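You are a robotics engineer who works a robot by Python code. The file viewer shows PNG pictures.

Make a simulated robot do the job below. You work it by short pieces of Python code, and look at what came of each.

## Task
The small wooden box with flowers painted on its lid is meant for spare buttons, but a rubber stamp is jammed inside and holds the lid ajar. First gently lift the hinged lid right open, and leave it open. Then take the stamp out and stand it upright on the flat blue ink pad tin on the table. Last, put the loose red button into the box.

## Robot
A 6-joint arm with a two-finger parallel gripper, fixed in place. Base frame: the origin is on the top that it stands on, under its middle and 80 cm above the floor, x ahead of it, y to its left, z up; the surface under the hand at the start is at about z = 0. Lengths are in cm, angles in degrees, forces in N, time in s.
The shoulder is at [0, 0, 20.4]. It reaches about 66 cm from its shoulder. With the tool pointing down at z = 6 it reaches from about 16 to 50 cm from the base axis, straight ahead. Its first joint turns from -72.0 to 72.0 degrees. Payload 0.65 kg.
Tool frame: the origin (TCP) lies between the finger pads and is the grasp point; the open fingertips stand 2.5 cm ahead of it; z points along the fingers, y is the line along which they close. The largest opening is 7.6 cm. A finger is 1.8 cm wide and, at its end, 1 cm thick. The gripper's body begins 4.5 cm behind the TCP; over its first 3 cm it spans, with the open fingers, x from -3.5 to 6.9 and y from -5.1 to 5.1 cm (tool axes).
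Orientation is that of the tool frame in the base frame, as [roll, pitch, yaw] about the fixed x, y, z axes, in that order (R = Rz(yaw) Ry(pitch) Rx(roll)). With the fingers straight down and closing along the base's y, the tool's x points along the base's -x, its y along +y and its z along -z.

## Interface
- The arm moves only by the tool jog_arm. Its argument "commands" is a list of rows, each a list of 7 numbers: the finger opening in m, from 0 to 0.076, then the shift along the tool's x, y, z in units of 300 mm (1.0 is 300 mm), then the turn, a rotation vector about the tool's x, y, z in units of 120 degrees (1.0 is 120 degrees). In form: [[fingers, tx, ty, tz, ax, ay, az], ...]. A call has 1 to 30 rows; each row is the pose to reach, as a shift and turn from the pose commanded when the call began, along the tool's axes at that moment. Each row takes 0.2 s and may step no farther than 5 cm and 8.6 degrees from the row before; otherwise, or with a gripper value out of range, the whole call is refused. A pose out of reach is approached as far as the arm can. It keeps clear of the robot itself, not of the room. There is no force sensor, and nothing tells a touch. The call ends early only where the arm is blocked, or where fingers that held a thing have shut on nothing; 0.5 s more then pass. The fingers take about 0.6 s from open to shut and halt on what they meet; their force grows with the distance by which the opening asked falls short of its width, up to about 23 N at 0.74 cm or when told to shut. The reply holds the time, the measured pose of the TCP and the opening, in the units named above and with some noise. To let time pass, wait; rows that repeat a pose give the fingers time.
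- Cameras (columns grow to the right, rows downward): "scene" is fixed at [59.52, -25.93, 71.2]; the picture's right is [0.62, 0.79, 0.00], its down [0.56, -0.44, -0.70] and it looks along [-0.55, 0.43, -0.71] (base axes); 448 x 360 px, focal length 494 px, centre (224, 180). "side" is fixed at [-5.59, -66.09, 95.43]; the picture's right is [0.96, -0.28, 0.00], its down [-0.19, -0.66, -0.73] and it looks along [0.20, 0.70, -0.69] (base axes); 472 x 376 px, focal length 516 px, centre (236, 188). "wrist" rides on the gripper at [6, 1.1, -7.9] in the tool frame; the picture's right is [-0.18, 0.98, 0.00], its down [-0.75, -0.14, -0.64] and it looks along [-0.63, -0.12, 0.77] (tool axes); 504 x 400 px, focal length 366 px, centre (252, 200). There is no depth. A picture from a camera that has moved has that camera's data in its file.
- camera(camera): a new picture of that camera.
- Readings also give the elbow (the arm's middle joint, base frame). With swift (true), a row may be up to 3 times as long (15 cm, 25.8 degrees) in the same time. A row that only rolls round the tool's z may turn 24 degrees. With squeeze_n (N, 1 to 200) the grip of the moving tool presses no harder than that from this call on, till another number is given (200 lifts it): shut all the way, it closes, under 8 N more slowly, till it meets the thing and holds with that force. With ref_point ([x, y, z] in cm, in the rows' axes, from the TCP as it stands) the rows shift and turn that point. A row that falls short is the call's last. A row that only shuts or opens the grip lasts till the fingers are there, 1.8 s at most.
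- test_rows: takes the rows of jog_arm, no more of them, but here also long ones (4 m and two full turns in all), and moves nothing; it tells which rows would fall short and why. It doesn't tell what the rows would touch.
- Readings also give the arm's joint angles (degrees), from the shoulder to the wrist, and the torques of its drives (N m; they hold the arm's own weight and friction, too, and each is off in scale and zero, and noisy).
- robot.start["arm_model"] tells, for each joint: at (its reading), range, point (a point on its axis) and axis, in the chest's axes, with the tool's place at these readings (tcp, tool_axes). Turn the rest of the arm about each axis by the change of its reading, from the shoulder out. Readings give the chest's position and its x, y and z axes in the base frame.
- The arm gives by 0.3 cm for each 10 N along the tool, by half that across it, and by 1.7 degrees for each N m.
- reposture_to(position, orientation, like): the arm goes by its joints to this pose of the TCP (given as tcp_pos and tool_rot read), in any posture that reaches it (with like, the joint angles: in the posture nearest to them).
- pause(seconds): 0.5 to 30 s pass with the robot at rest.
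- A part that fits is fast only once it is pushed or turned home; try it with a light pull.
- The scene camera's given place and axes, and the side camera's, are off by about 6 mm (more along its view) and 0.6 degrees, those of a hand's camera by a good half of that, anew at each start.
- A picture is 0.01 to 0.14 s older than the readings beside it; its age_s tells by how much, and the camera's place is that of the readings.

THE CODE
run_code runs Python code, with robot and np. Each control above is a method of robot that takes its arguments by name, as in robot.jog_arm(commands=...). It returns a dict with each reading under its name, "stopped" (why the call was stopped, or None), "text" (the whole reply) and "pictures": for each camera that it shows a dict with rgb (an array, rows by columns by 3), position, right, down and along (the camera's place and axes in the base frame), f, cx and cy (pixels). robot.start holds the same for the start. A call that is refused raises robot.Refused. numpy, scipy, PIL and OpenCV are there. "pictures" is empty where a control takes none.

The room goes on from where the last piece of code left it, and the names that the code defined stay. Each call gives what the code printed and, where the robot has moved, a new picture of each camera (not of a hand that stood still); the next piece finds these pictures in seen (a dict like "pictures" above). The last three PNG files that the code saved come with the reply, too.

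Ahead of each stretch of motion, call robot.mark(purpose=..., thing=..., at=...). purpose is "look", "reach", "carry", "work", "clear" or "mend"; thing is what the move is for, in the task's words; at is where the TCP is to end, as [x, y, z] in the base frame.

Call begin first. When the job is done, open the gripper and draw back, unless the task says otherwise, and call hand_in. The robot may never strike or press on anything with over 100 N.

Request:
begin()

```text
The code runs in /workdir/runs/start0.
time: 0.0
tcp_pos: [18.53, 13.12, 39.0]
tool_rot: [-179.9, 0.0, -179.9]
grip_width: 7.6
joint angles: [-35.2, -0.5, 0.0, 40.1, 0.1, 90.0, 35.2]
joint torques: [-0.02, -3.88, -0.17, -2.38, 0.03, -0.01, 0.03]
elbow: [-0.22, -0.19, 40.72]
chest position: [-0.02, -0.05, 20.52]
chest axes: [[1.0, -0.0002, 0.0], [0.0002, 1.0, 0.0], [0.0, 0.0, 1.0]]
at 0 s; pictures: scene, wrist, side
```

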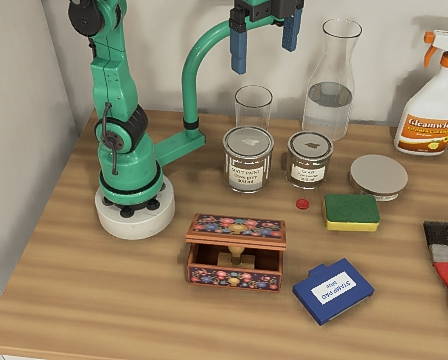

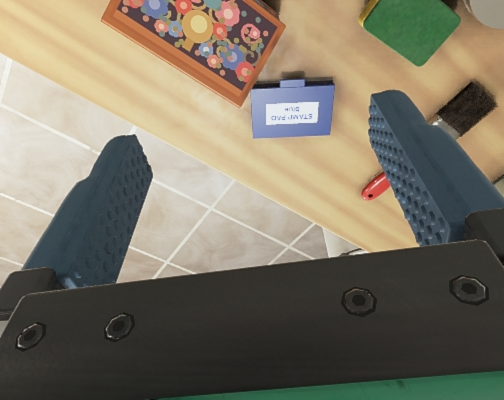

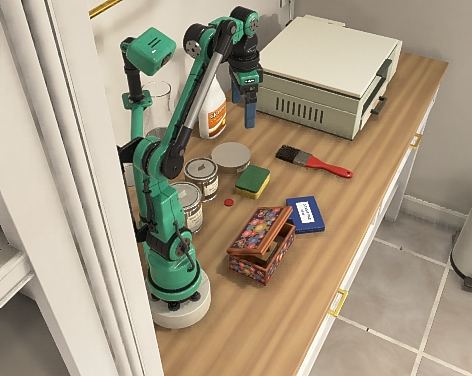

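```python
from PIL import Image
import json
S=robot.start
print(S.keys())
print(S['text'])
print(S['arm_model'])
for k,p in S['pictures'].items():
    print(k,{a:(b if a!='rgb' else b.shape) for a,b in p.items()})
def crop(p,box,name,s=6):
    im=Image.fromarray(p['rgb']).crop(box)
    im=im.resize((im.width*s,im.height*s),Image.BICUBIC); im.save(name)
P=S['pictures']
crop(P['scene'],(170,185,390,335),'a.png',5)
crop(P['side'],(210,180,340,300),'b.png',8)
crop(P['wrist'],(90,0,350,150),'c.png',4)
```

```text
dict_keys(['stopped', 'text', 'time', 'tcp_pos', 'tool_rot', 'grip_width', 'joint angles', 'joint torques', 'elbow', 'chest position', 'chest axes', 'pictures', 'arm_model'])
time: 0.0
tcp_pos: [18.53, 13.12, 39.0]
tool_rot: [-179.9, 0.0, -179.9]
grip_width: 7.6
joint angles: [-35.2, -0.5, 0.0, 40.1, 0.1, 90.0, 35.2]
joint torques: [-0.02, -3.88, -0.17, -2.38, 0.03, -0.01, 0.03]
elbow: [-0.22, -0.19, 40.72]
chest position: [-0.02, -0.05, 20.52]
chest axes: [[1.0, -0.0002, 0.0], [0.0002, 1.0, 0.0], [0.0, 0.0, 1.0]]
{'at': [-35.22, -0.52, 0.0, 40.08, 0.05, 89.99, 35.22], 'range': [[-69.0, 69.0], [-52.0, 84.0], [0.0, 0.0], [28.0, 167.0], [-164.0, 164.0], [-115.0, 115.0], [-172.0, 172.0]], 'point': [[0.0, 0.0, -10.4], [0.0, 0.0, 0.0], [-0.04, -0.03, 6.0], [-0.15, -0.1, 20.0], [10.37, 7.32, 35.3], [18.54, 13.09, 35.3], [18.54, 13.09, 29.4]], 'axis': [[0.0, 0.0, -1.0], [0.0, 0.0, 0.0], [0.0, 0.0, 0.0], [0.0, 0.0, 0.0], [0.817, 0.5767, 0.0], [-0.5767, 0.8169, 0.0009], [-0.0005, 0.0008, -1.0]], 'slides': [False, False, False, False, False, False, False], 'tcp': [18.53, 13.1, 18.7], 'tool_axes': [[-1.0, 0.0, 0.0005], [0.0001, 1.0, 0.0008], [-0.0005, 0.0008, -1.0]]}
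scene {'position': array([ 59.52, -25.93,  71.2 ]), 'right': array([0.6181, 0.7861, 0.    ]), 'down': array([ 0.5589, -0.4394, -0.7033]), 'along': array([-0.5529,  0.4347, -0.7109]), 'f': 494.5, 'cx': 224.0, 'cy': 180.0, 'age_s': 0.087, 'rgb': (360, 448, 3)}
wrist {'position': array([12.44, 14.11, 46.97]), 'right': array([0.1846, 0.9829, 0.001 ]), 'down': array([ 0.7534, -0.1421,  0.6421]), 'along': array([ 0.6312, -0.1177, -0.7666]), 'f': 365.6, 'cx': 252.0, 'cy': 200.0, 'age_s': 0.028, 'rgb': (400, 504, 3)}
side {'position': array([ -5.59, -66.09,  95.43]), 'right': array([ 0.9604, -0.2785,  0.    ]), 'down': array([-0.1916, -0.6607, -0.7258]), 'along': array([ 0.2021,  0.6971, -0.6879]), 'f': 516.5, 'cx': 236.0, 'cy': 188.0, 'age_s': 0.069, 'rgb': (376, 472, 3)}
at 0 s; pictures: a.png, b.png, c.png
```

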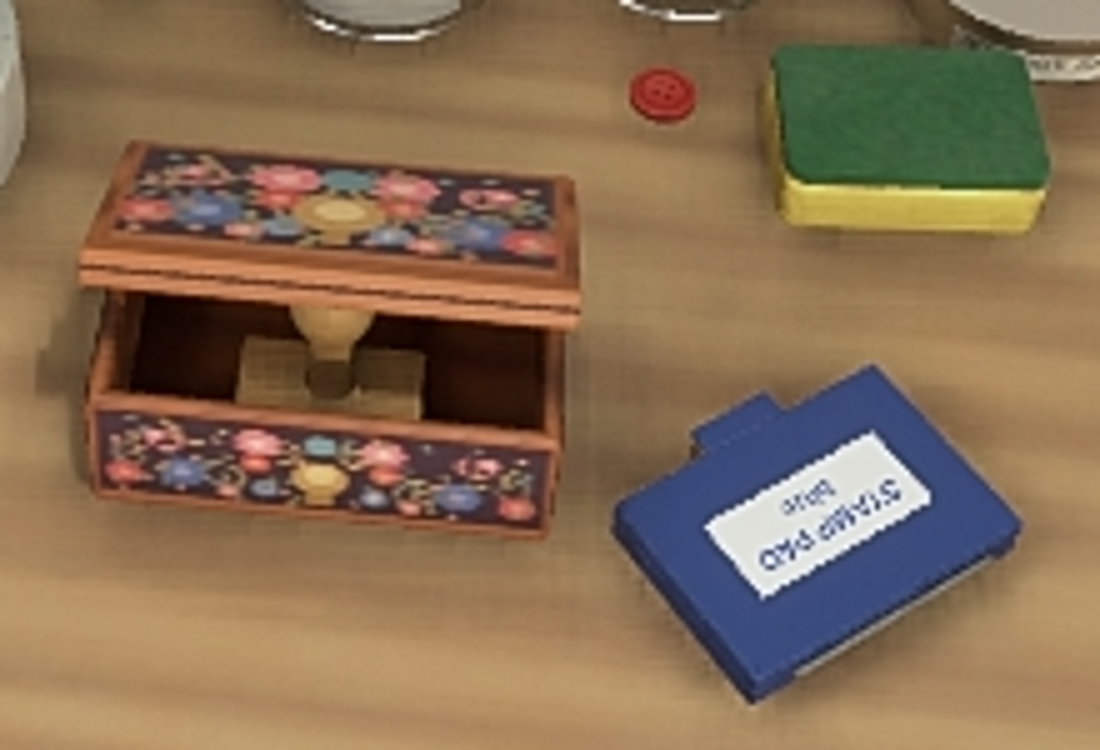

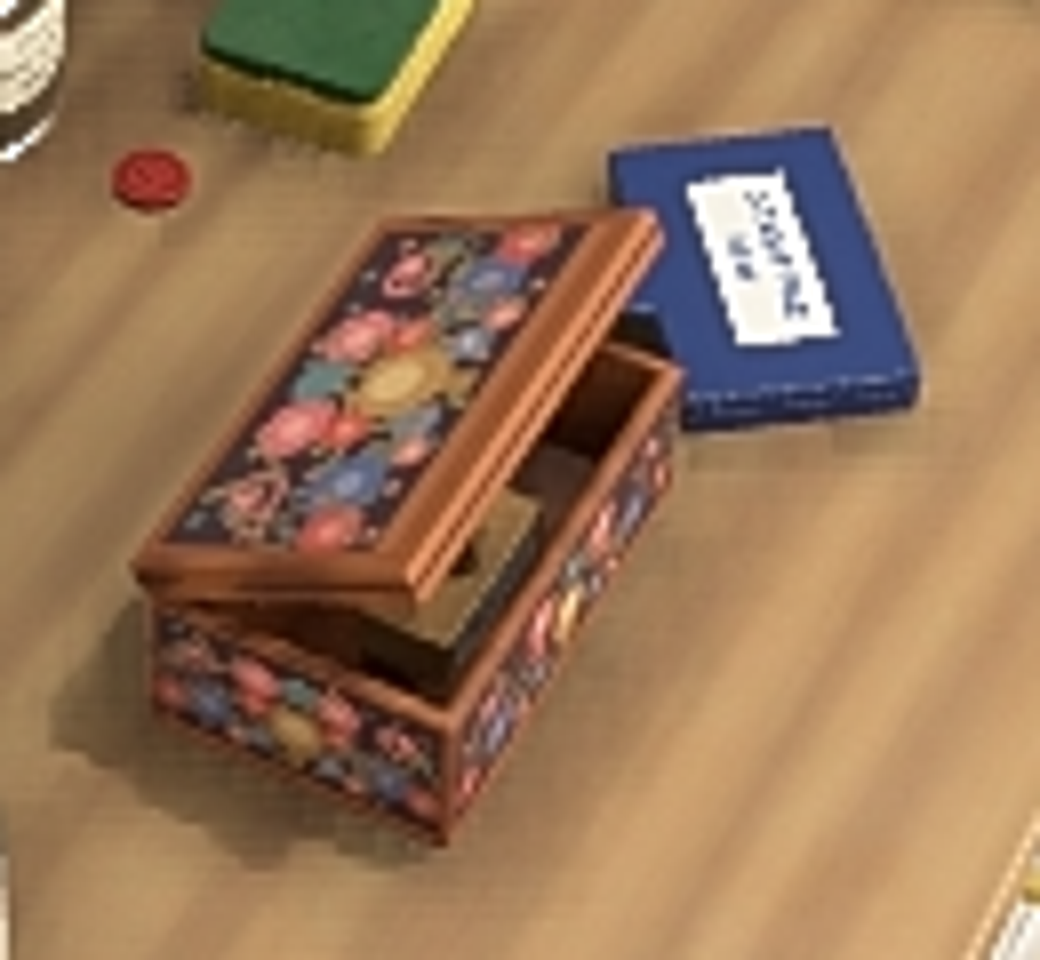

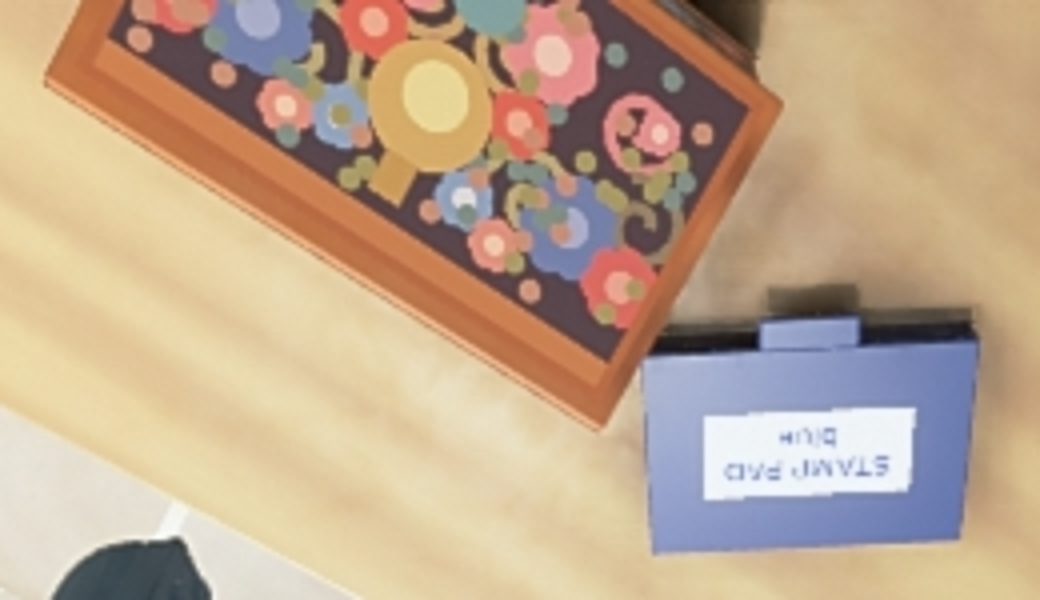

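```python
np.set_printoptions(precision=2,suppress=True)
def ray(p,u,v):
    d=p['along']+p['right']*(u-p['cx'])/p['f']+p['down']*(v-p['cy'])/p['f']
    return np.array(p['position'],float),d/np.linalg.norm(d)
def tri(*obs):
    A=np.zeros((3,3));b=np.zeros(3);rs=[]
    for p,u,v in obs:
        o,d=ray(p,u,v);M=np.eye(3)-np.outer(d,d);A+=M;b+=M@o;rs.append((o,M))
    X=np.linalg.solve(A,b)
    return X,[round(float(np.linalg.norm(M@(X-o))),2) for o,M in rs]
def onz(p,u,v,z):
    o,d=ray(p,u,v);return o+d*(z-o[2])/d[2]
def proj(p,X):
    d=np.array(X,float)-p['position'];w=d@p['along']
    return np.stack([p['cx']+p['f']*(d@p['right'])/w,p['cy']+p['f']*(d@p['down'])/w],-1)
def avg(cam,n=6):
    ps=[robot.camera(camera=cam)['pictures'][cam] for i in range(n)]
    p=dict(ps[-1]);p['rgb']=np.mean([q['rgb'] for q in ps],0).round().astype(np.uint8)
    for k in ['position','right','down','along']: p[k]=np.mean([q[k] for q in ps],0)
    return p
P0={c:avg(c) for c in ['scene','side','wrist']}
sc=lambda x,y:(P0['scene'],170+x/5,185+y/5)
sd=lambda x,y:(P0['side'],210+x/8,180+y/8)
wr=lambda x,y:(P0['wrist'],90+x/4,y/4)
print('button',tri(sc(663,93),sd(151,178)))
print('lid front R top',tri(sc(580,292),sd(652,209),wr(600,425)))
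print('lid front L top',tri(sc(81,248),sd(407,573),wr(46,77)))
print('lid back R top',tri(sc(573,177),sd(383,214),wr(782,102)))
print('lid back L top',tri(sc(130,142),sd(135,560)))
print('box front L top',tri(sc(86,403),sd(449,727)))
print('box front R top',tri(sc(559,447),sd(682,372)))
print('box front L bot',tri(sc(95,497),sd(445,845)))
print('pad far R',tri(sc(873,365),sd(610,154),wr(978,340)))
print('pad near R',tri(sc(1021,522),sd(830,128),wr(961,539)))
print('pad near L',tri(sc(754,683),sd(918,372),wr(653,554)))
print('pad far L',tri(sc(614,510),wr(642,358)))
crop(P0['scene'],(175,200,295,300),'a.png',9)
crop(P0['side'],(215,195,305,295),'b.png',10)
crop(P0['scene'],(0,0,448,360),'c.png',3)
```

```text
button (array([18.97, 25.14,  0.73]), [0.07, 0.07])
lid front R top (array([29.32,  9.75, 11.27]), [0.01, 0.29, 0.29])
lid front L top (array([18.58, -0.94, 11.19]), [0.17, 0.19, 0.16])
lid back R top (array([23.4 , 15.59,  7.  ]), [0.13, 0.23, 0.2])
lid back L top (array([12.91,  4.7 ,  7.09]), [0.15, 0.15])
box front L top (array([19.84, -2.1 ,  5.59]), [0.18, 0.18])
box front R top (array([30.49,  8.45,  5.6 ]), [0.02, 0.02])
box front L bot (array([19.93, -2.14,  0.29]), [0.17, 0.17])
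pad far R (array([32.99, 21.09,  1.78]), [0.03, 0.18, 0.19])
pad near R (array([40.19, 20.2 ,  1.79]), [0.03, 0.22, 0.22])
pad near L (array([38.77,  9.44,  1.74]), [0.12, 0.22, 0.18])
pad far L (array([31.54, 10.38,  1.41]), [0.0, 0.0])
at 0 s; pictures: a.png, b.png, c.png
```

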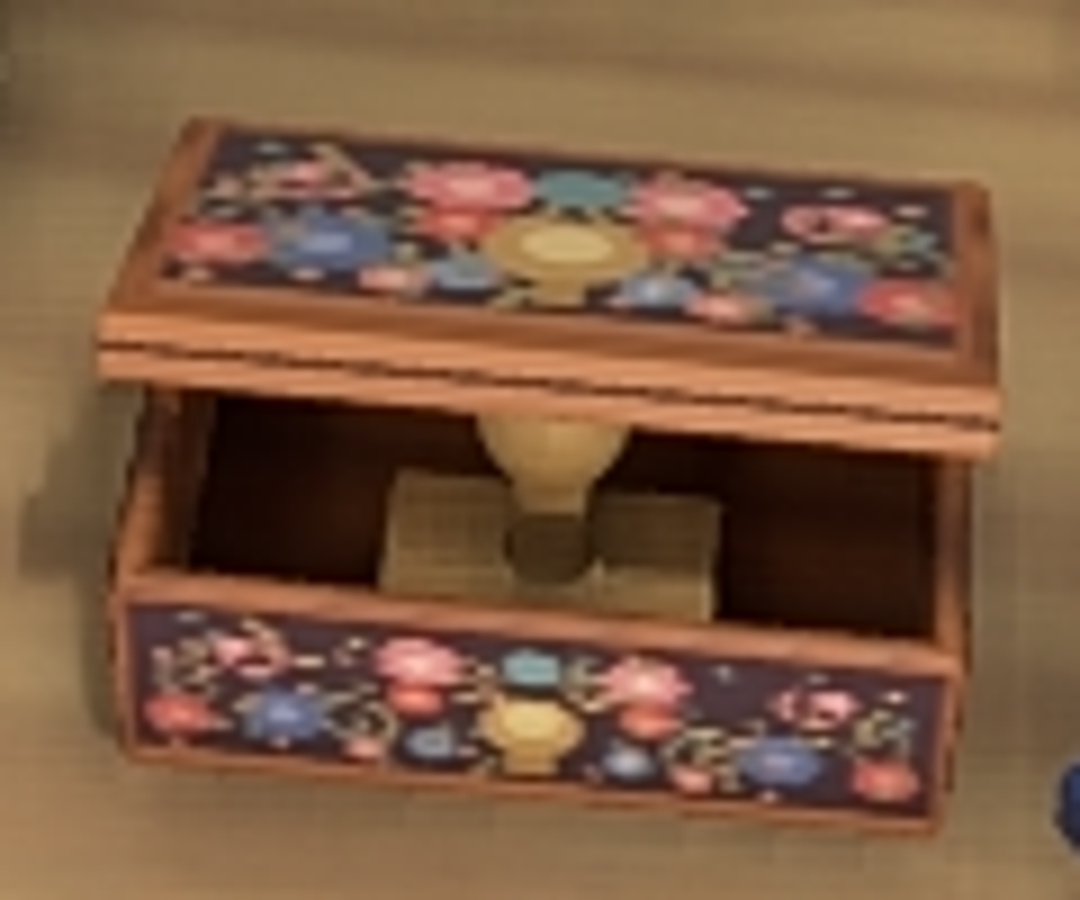

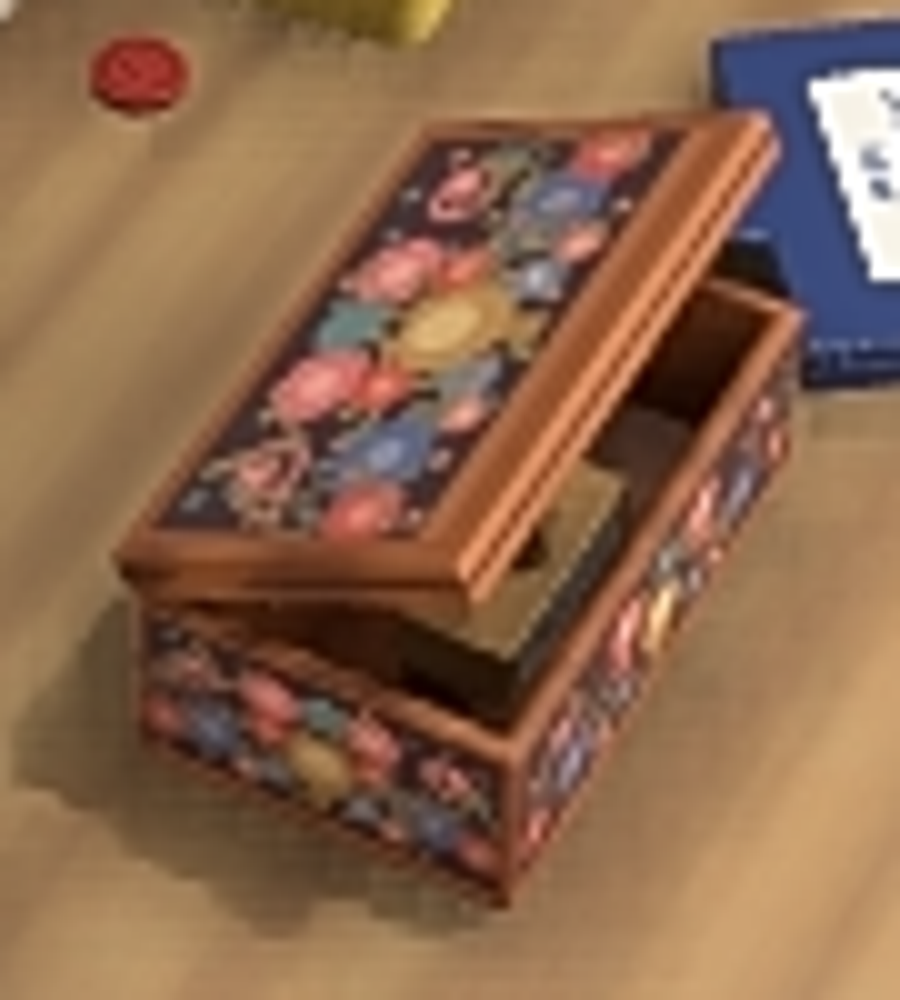

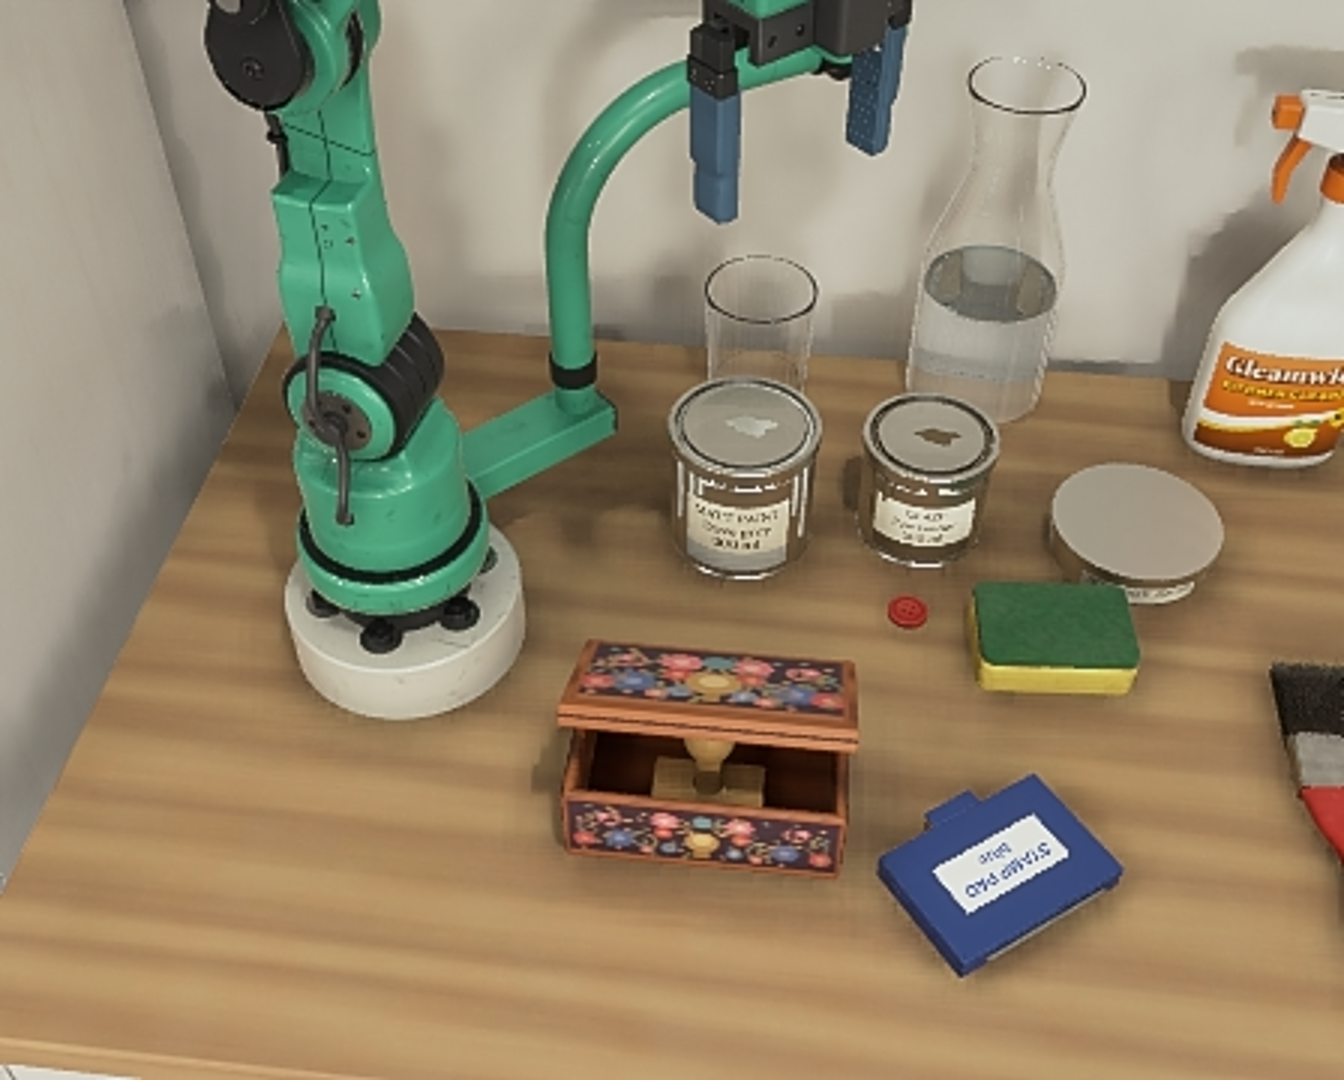

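```python
from PIL import ImageDraw
from scipy.spatial.transform import Rotation as Rot, Slerp
from scipy.optimize import least_squares
sc2=lambda x,y:(P0['scene'],175+x/9,200+y/9)
sd2=lambda x,y:(P0['side'],215+x/10,195+y/10)
U=np.array([1,1,0])/2**.5; N=np.array([1,-1,0])/2**.5; Z=np.array([0,0,1.])
def unz(X): return np.array([X@U,X@N,X[2]])
for nm,o in dict(lidFLt=(sc2(101,311),sd2(458,571),wr(46,77)),lidFRt=(sc2(998,389),sd2(765,113),wr(600,425)),
  lidFLb=(sc2(100,377),sd2(471,608)),lidFRb=(sc2(995,458),sd2(780,153)),
  lidBLt=(sc2(190,118),sd2(112,553)),lidBRt=(sc2(987,183),sd2(425,121),wr(782,102)),
  boxFLt=(sc2(110,593),sd2(510,762)),boxFRt=(sc2(963,673),sd2(804,318)),
  boxFLb=(sc2(125,757),sd2(505,907)),boxFRb=(sc2(938,833),sd2(790,456)),
  ).items():
    X,r=tri(*o);print(nm,X,unz(X),r)
print('box BL bottom',unz(onz(*sd2(141,738),0.3)))
print('box BL top',unz(onz(*sd2(135,600),5.6)))
def overlay(p,box,name,s,pts=(),lines=()):
    im=Image.fromarray(p['rgb']).crop(box); im=im.resize((im.width*s,im.height*s),Image.BICUBIC)
    d=ImageDraw.Draw(im)
    f=lambda X:tuple((proj(p,X)-np.array(box[:2]))*s)
    for X in pts:
        x,y=f(X); d.ellipse([x-3,y-3,x+3,y+3],outline=(255,255,0))
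    for L in lines: d.line([f(X) for X in L],fill=(0,255,255))
    im.save(name)
def Rof(r): return Rot.from_euler('xyz',r['tool_rot'],degrees=True).as_matrix()
def tips(r):
    R=Rof(r);t=np.array(r['tcp_pos']);w=r['grip_width']/2
    return [[t+R@np.array([a,s*(w+b),2.5]) for a,b in [(-.9,0),(.9,0),(.9,1),(-.9,1),(-.9,0)]] for s in (1,-1)]
circ=lambda c,r:[np.array(c)+r*np.array([np.cos(a),np.sin(a),0]) for a in np.linspace(0,2*np.pi,60)]
overlay(P0['scene'],(80,0,320,250),'a.png',4,lines=tips(S)+[circ([0,0,0],7.5),circ([0,0,5],7.5)])
overlay(P0['side'],(130,70,290,340),'b.png',4,lines=tips(S)+[circ([0,0,0],7.5),circ([0,0,5],7.5)])
overlay(P0['wrist'],(0,0,504,400),'c.png',2,lines=tips(S))
```

```text
lidFLt [18.57 -0.96 11.13] [12.45 13.8  11.13] [0.14, 0.16, 0.14]
lidFRt [29.3   9.74 11.27] [27.61 13.83 11.27] [0.02, 0.29, 0.28]
lidFLb [18.96 -1.4  10.24] [12.41 14.4  10.24] [0.15, 0.15]
lidFRb [29.85  9.27 10.4 ] [27.67 14.55 10.4 ] [0.03, 0.03]
lidBLt [12.78  4.81  6.94] [12.43  5.64  6.94] [0.13, 0.13]
lidBRt [23.36 15.61  6.93] [27.56  5.48  6.93] [0.09, 0.16, 0.15]
boxFLt [19.82 -2.09  5.48] [12.54 15.49  5.48] [0.18, 0.18]
boxFRt [30.52  8.46  5.5 ] [27.56 15.6   5.5 ] [0.0, 0.0]
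boxFLb [19.89 -2.15  0.31] [12.54 15.58  0.31] [0.15, 0.15]
boxFRb [30.58  8.38  0.58] [27.54 15.7   0.58] [0.05, 0.05]
box BL bottom [12.83  6.    0.3 ]
box BL top [12.57  6.06  5.6 ]
at 0 s; pictures: a.png, b.png, c.png
```

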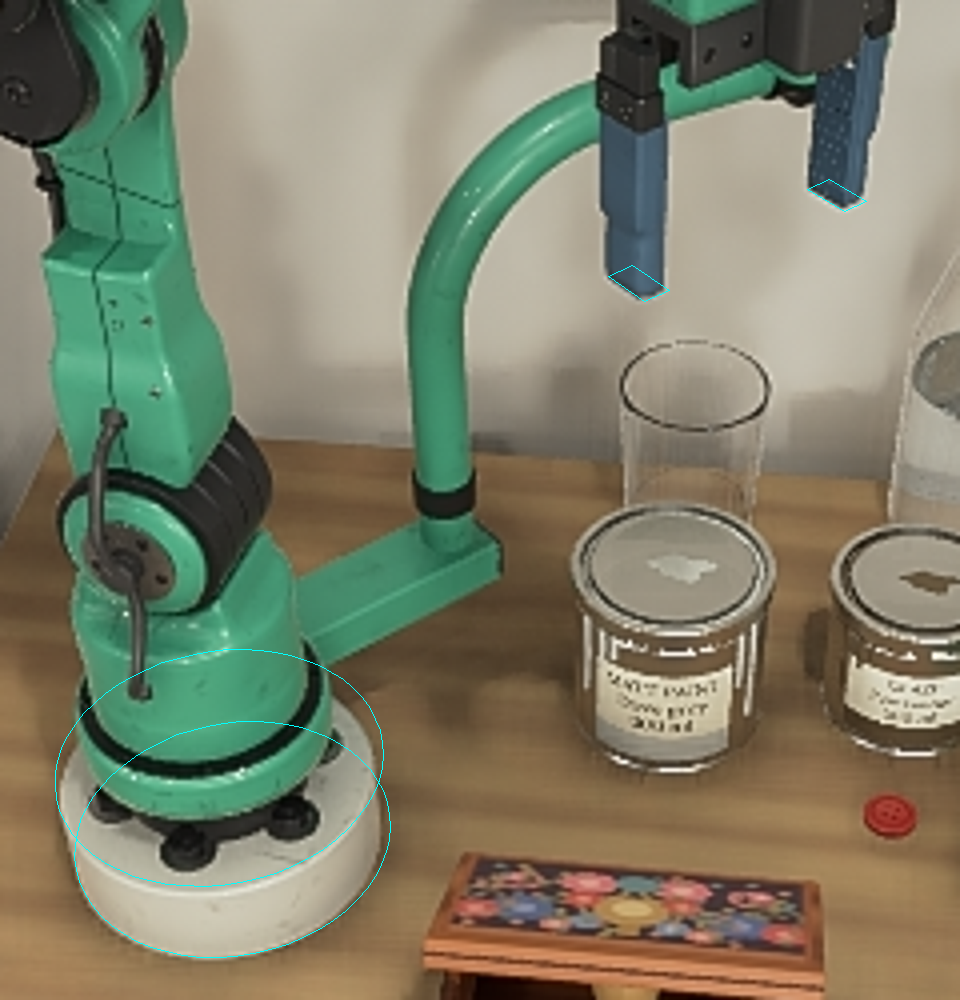

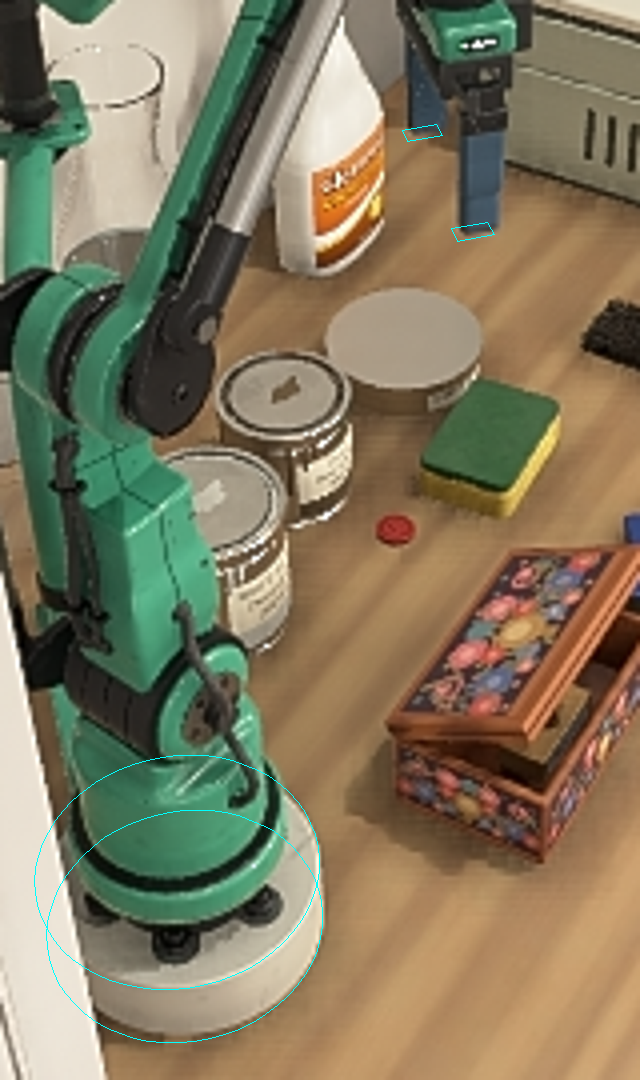

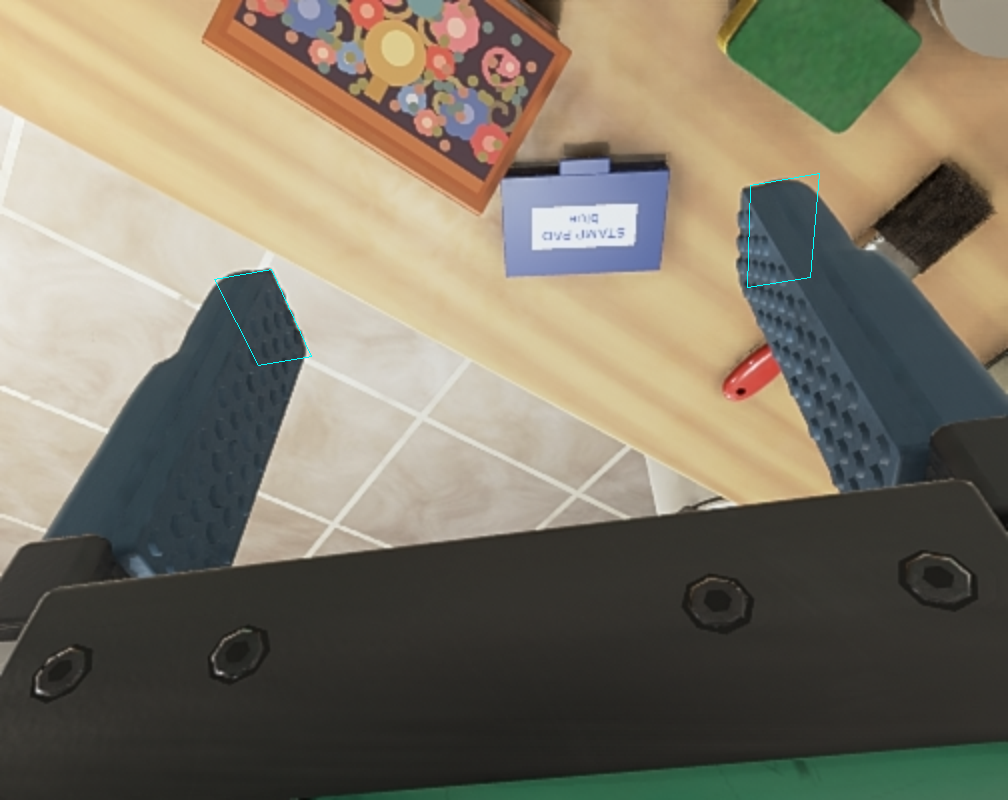

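```python
cmd=dict(p=np.array([18.53,13.11,39.05]),R=Rot.from_euler('xyz',[180,0,180],degrees=True).as_matrix(),w=7.6)
def torows(poses,c=None):
    c=c or cmd
    return [[float(np.clip(w,0,7.6))/100,*map(float,c['R'].T@(p-c['p'])/30),*map(float,Rot.from_matrix(c['R'].T@R).as_rotvec(degrees=True)/120)] for p,R,w in poses]
def ik(p,R):
    W=p-16.6*R[:,2]; a=np.arctan2(W[1],W[0]); rad=np.array([np.cos(a),np.sin(a),0]); lat=np.array([-np.sin(a),np.cos(a),0])
    r=np.hypot(W[0],W[1])-10; h=W[2]-20.4; d=np.hypot(r,h); b=np.degrees(np.arctan2(r,h)); hf=np.degrees(np.arccos(min(1,d/40)))
    z=R[:,2]; j6=np.degrees(np.arccos(z@rad)); j5=np.degrees(np.arctan2(z@lat,-z[2]))
    y0=np.cross(rad,z); y0/=np.linalg.norm(y0)
    j7=np.degrees(np.arctan2(np.cross(y0,R[:,1])@z,y0@R[:,1]))
    return np.array([-np.degrees(a),b-hf,0,b+hf,j5,j6,j7])
def timed(dense,v=3.0,om=6.5,nmin=3,ramp=0.25):
    # dense: list of (p,R,w); v cm/row, om deg/row at cruise
    ps=np.array([d[0] for d in dense]); Rs=Rot.from_matrix(np.array([d[1] for d in dense])); ws=np.array([d[2] for d in dense])
    c=np.maximum(np.linalg.norm(np.diff(ps,axis=0),axis=1)/v,np.degrees((Rs[:-1].inv()*Rs[1:]).magnitude())/om)+1e-6
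    s=np.r_[0,np.cumsum(c)]; n=max(nmin,int(np.ceil(s[-1]/(1-ramp))))
    t=np.linspace(0,1,1001); vel=np.minimum(1,np.minimum(t,1-t)/ramp); q=np.cumsum(vel); q=(q-q[0])/(q[-1]-q[0])
    sq=np.clip(np.interp(np.arange(1,n+1)/n,t,q)*s[-1],0,s[-1]); sl=Slerp(s,Rs)
    return [(np.array([np.interp(x,s,ps[:,i]) for i in range(3)]),sl(x).as_matrix(),float(np.interp(x,s,ws))) for x in sq]
def bez(cps,n=80):
    from math import comb
    cps=np.array(cps,float);m=len(cps)-1;t=np.linspace(0,1,n)[:,None]
    return sum(comb(m,i)*t**i*(1-t)**(m-i)*cps[i] for i in range(m+1))
def sm(t,a=0,b=1):
    t=np.clip((t-a)/(b-a),0,1);return t*t*(3-2*t)
def curve(cps,R=None,w=None,c=None,rr=(0,1),wr_=(0,1)):
    c=c or cmd; R=c['R'] if R is None else R; w=c['w'] if w is None else w
    B=bez([c['p'],*cps]); sl=Slerp([0,1],Rot.from_matrix(np.array([c['R'],R]))); T=np.linspace(0,1,len(B))
    return [(b,sl(np.clip((t-rr[0])/(rr[1]-rr[0]),0,1)).as_matrix(),c['w']+(w-c['w'])*np.clip((t-wr_[0])/(wr_[1]-wr_[0]),0,1)) for b,t in zip(B,T)]
def run(poses,**kw):
    global last
    last=robot.jog_arm(commands=torows(poses),**kw)
    cmd.update(p=poses[-1][0].copy(),R=poses[-1][1].copy(),w=poses[-1][2])
    print(len(poses),'rows; stopped',last['stopped'],'| cmd',cmd['p'],'err',np.array(last['tcp_pos'])-cmd['p'],Rot.from_matrix(cmd['R'].T@Rof(last)).as_rotvec(degrees=True))
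    print(last['text']); return last
Hn,Hz,ug=6.0,5.4,23.0
rv=lambda a:N*np.cos(np.radians(a))+Z*np.sin(np.radians(a))
tv=lambda a:-N*np.sin(np.radians(a))+Z*np.cos(np.radians(a))
Rl=lambda e:np.column_stack([np.cross(tv(e),-rv(e)),tv(e),-rv(e)])
def lidpose(th,e,w,gap=0,ins=1.6):
    E=ug*U+Hn*N+Hz*Z+9.55*rv(th)+0.15*tv(th)
    return (E+(w/2-gap)*tv(e)+(2.5-ins)*rv(e),Rl(e),w)
print(ik(cmd['p'],cmd['R']))
e0=60
pre=lidpose(27.3,e0,4.0,0.8,-2.5); g0=lidpose(27.3,e0,4.0,0.8,1.6)
seq=[pre,g0]+[lidpose(th,th+(e0-27.3)*max(0,1-(th-27.3)/64)**2,1.6) for th in (27.3,40,55,70,85,100,115,125)]
for p,R,w in seq: print(p,ik(p,R))
print(robot.test_rows(commands=torows(seq))['text'])
```

```text
[-35.28  -0.69   0.    40.31   0.    90.    35.28]
[27.49  5.04 14.84] [  1.43  17.97   0.   120.68  21.7  111.24 -42.31]
[26.04  6.49 11.29] [ -1.11  20.78   0.   132.18  22.59 110.28 -39.8 ]
[26.29  6.24 11.09] [ -0.66  21.74   0.   132.49  22.44 110.45 -40.24]
[25.42  7.1  12.83] [ -2.6   15.62   0.   128.    22.25 109.07 -38.61]
[24.04  8.49 14.46] [ -7.14   6.43   0.   122.37  19.77 104.73 -35.28]
[22.35 10.17 15.51] [-14.98  -3.84   0.   116.47  14.28  98.11 -29.01]
[20.48 12.05 15.89] [-27.36 -12.76   0.   111.94   4.46  91.42 -17.59]
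[18.56 13.97 15.53] [-44.09 -15.73   0.   112.88 -10.    89.84  -0.9 ]
[16.77 15.75 14.47] [-60.3   -8.87   0.   122.16 -24.22  96.4   13.93]
[15.72 16.81 13.42] [-69.11   0.96   0.   132.01 -32.58 103.55  20.13]
every row is in reach
at 0 s; pictures: scene, wrist, side
```

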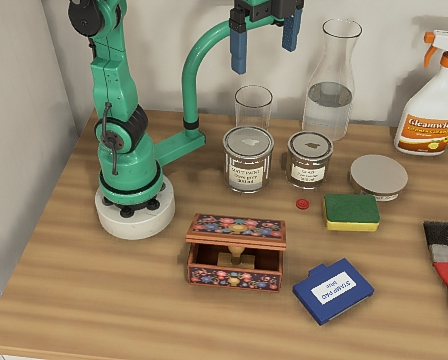

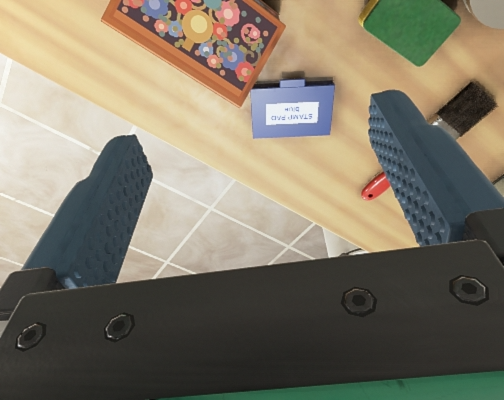

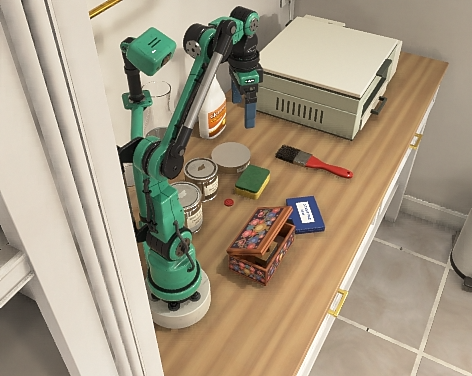

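```python
e0=58
pre=lidpose(27.3,e0,4.0,0.8,-2.5); g0=lidpose(27.3,e0,4.0,0.8,1.6)
path=timed(curve([cmd['p']+np.array([5,-4,-5]),pre[0]+8*rv(e0),pre[0]],pre[1],pre[2],rr=(0,0.9),wr_=(0,0.6)),v=3.0,om=6)
# gripper in steps it can make
path=[(p,R,4.0 if i>=3 else 7.6-0.9*(i+1)) for i,(p,R,w) in enumerate(path)]
print(robot.test_rows(commands=torows(path))['text'])
robot.mark(purpose='reach',thing='hinged lid of the wooden box',at=g0[0].round(1).tolist())
run(path)
P1={c:avg(c,4) for c in ['scene','side','wrist']}
def lidlines(th,u0=12.45,u1=27.6):
    H=Hn*N+Hz*Z
    prof=[(0.1,0.15),(9.55,0.15),(9.55,1.25),(0.1,1.25),(0.1,0.15)]
    L=[[H+u*U+a*rv(th)+b*tv(th) for a,b in prof] for u in (u0,u1)]
    return L+[[L[0][i],L[1][i]] for i in range(4)]
def boxlines():
    return [[u*U+n*N+z*Z for u,n in [(12.5,6.05),(12.5,15.55),(27.55,15.55),(27.55,6.05),(12.5,6.05)]] for z in (0,5.15)]
L=tips(last)+lidlines(27.3)+boxlines()
overlay(P1['scene'],(170,170,320,310),'a.png',6,lines=L)
overlay(P1['side'],(210,170,340,300),'b.png',7,lines=L)
overlay(P1['wrist'],(0,0,504,400),'c.png',2,lines=L)
```

```text
every row is in reach
14 rows; stopped None | cmd [27.61  4.91 14.79] err [-0.11  0.1   0.22] [-0.1   0.03  0.14]
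time: 3.1
tcp_pos: [27.5, 5.01, 15.01]
tool_rot: [147.9, -0.1, -135.1]
grip_width: 3.97
joint angles: [2.2, 19.3, 0.0, 120.8, 23.0, 112.8, -42.5]
joint torques: [-0.35, -6.81, -0.15, -2.99, 0.27, 0.11, 0.05]
elbow: [6.63, -0.27, 39.36]
joints allow a turn about the tool's z of: [210.0, -130.0]
chest position: [-0.02, -0.05, 20.52]
chest axes: [[1.0, 0.0, 0.0], [0.0, 1.0, 0.0], [0.0, 0.0, 1.0]]
at 3 s; pictures: scene, wrist, side, a.png, b.png, c.png
```

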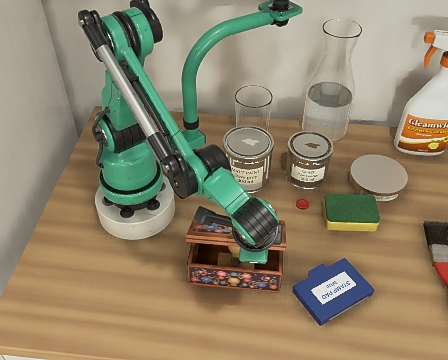

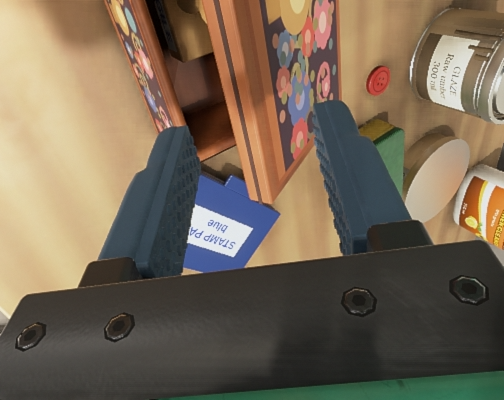

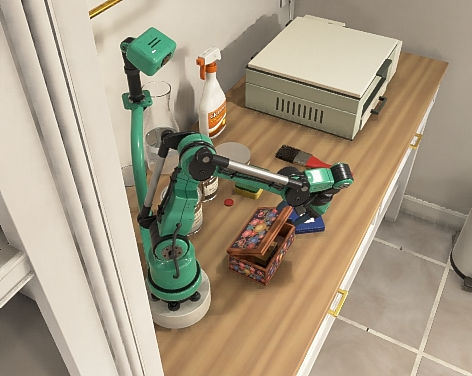

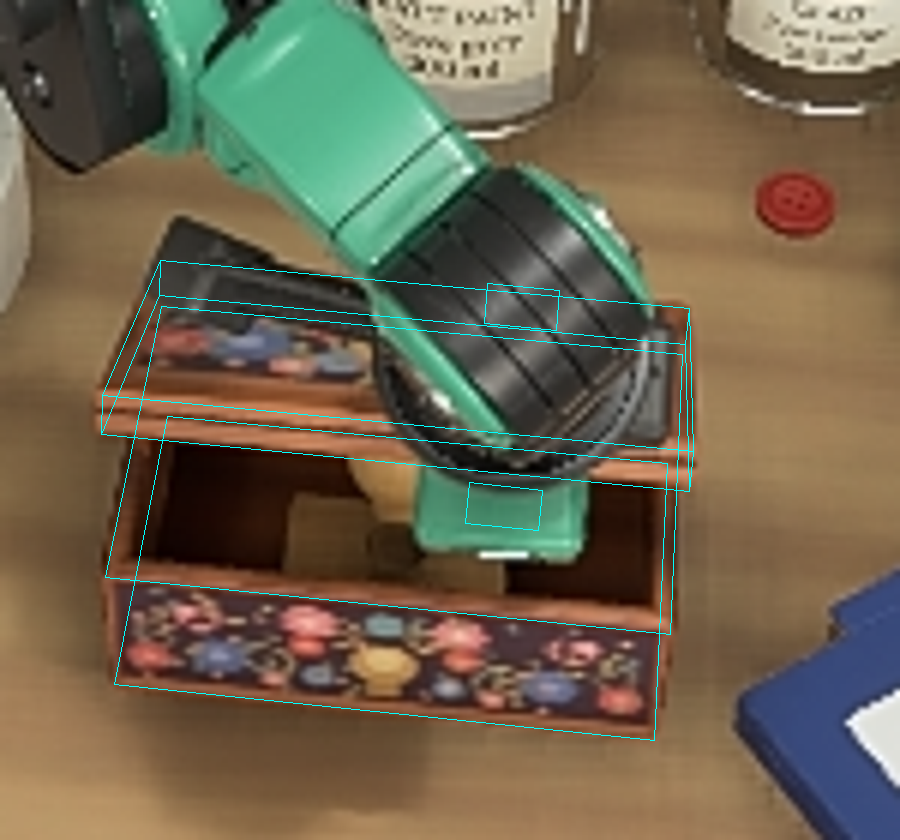

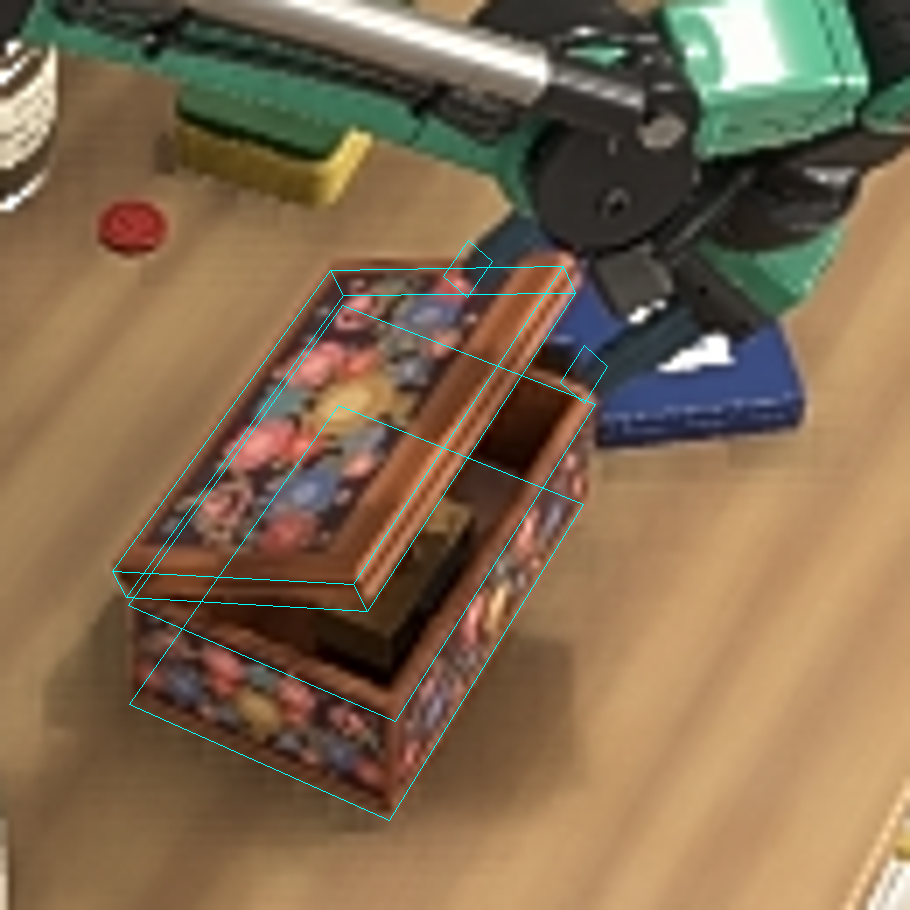

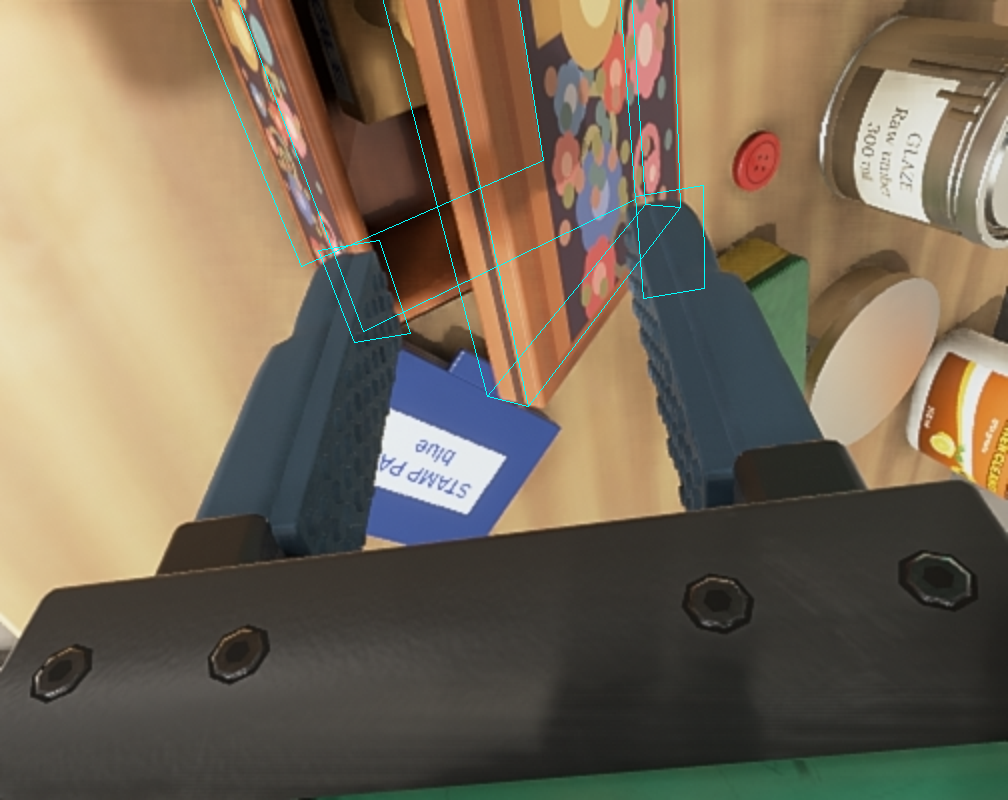

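```python
r1=robot.camera(camera='wrist'); print(r1['text'])
crop(P1['wrist'],(180,0,420,280),'a.png',5)
crop(P0['wrist'],(90,0,350,150),'b.png',5)
crop(P1['side'],(270,170,340,250),'c.png',12)
```

```text
taken
at 3 s; pictures: a.png, b.png, c.png
```

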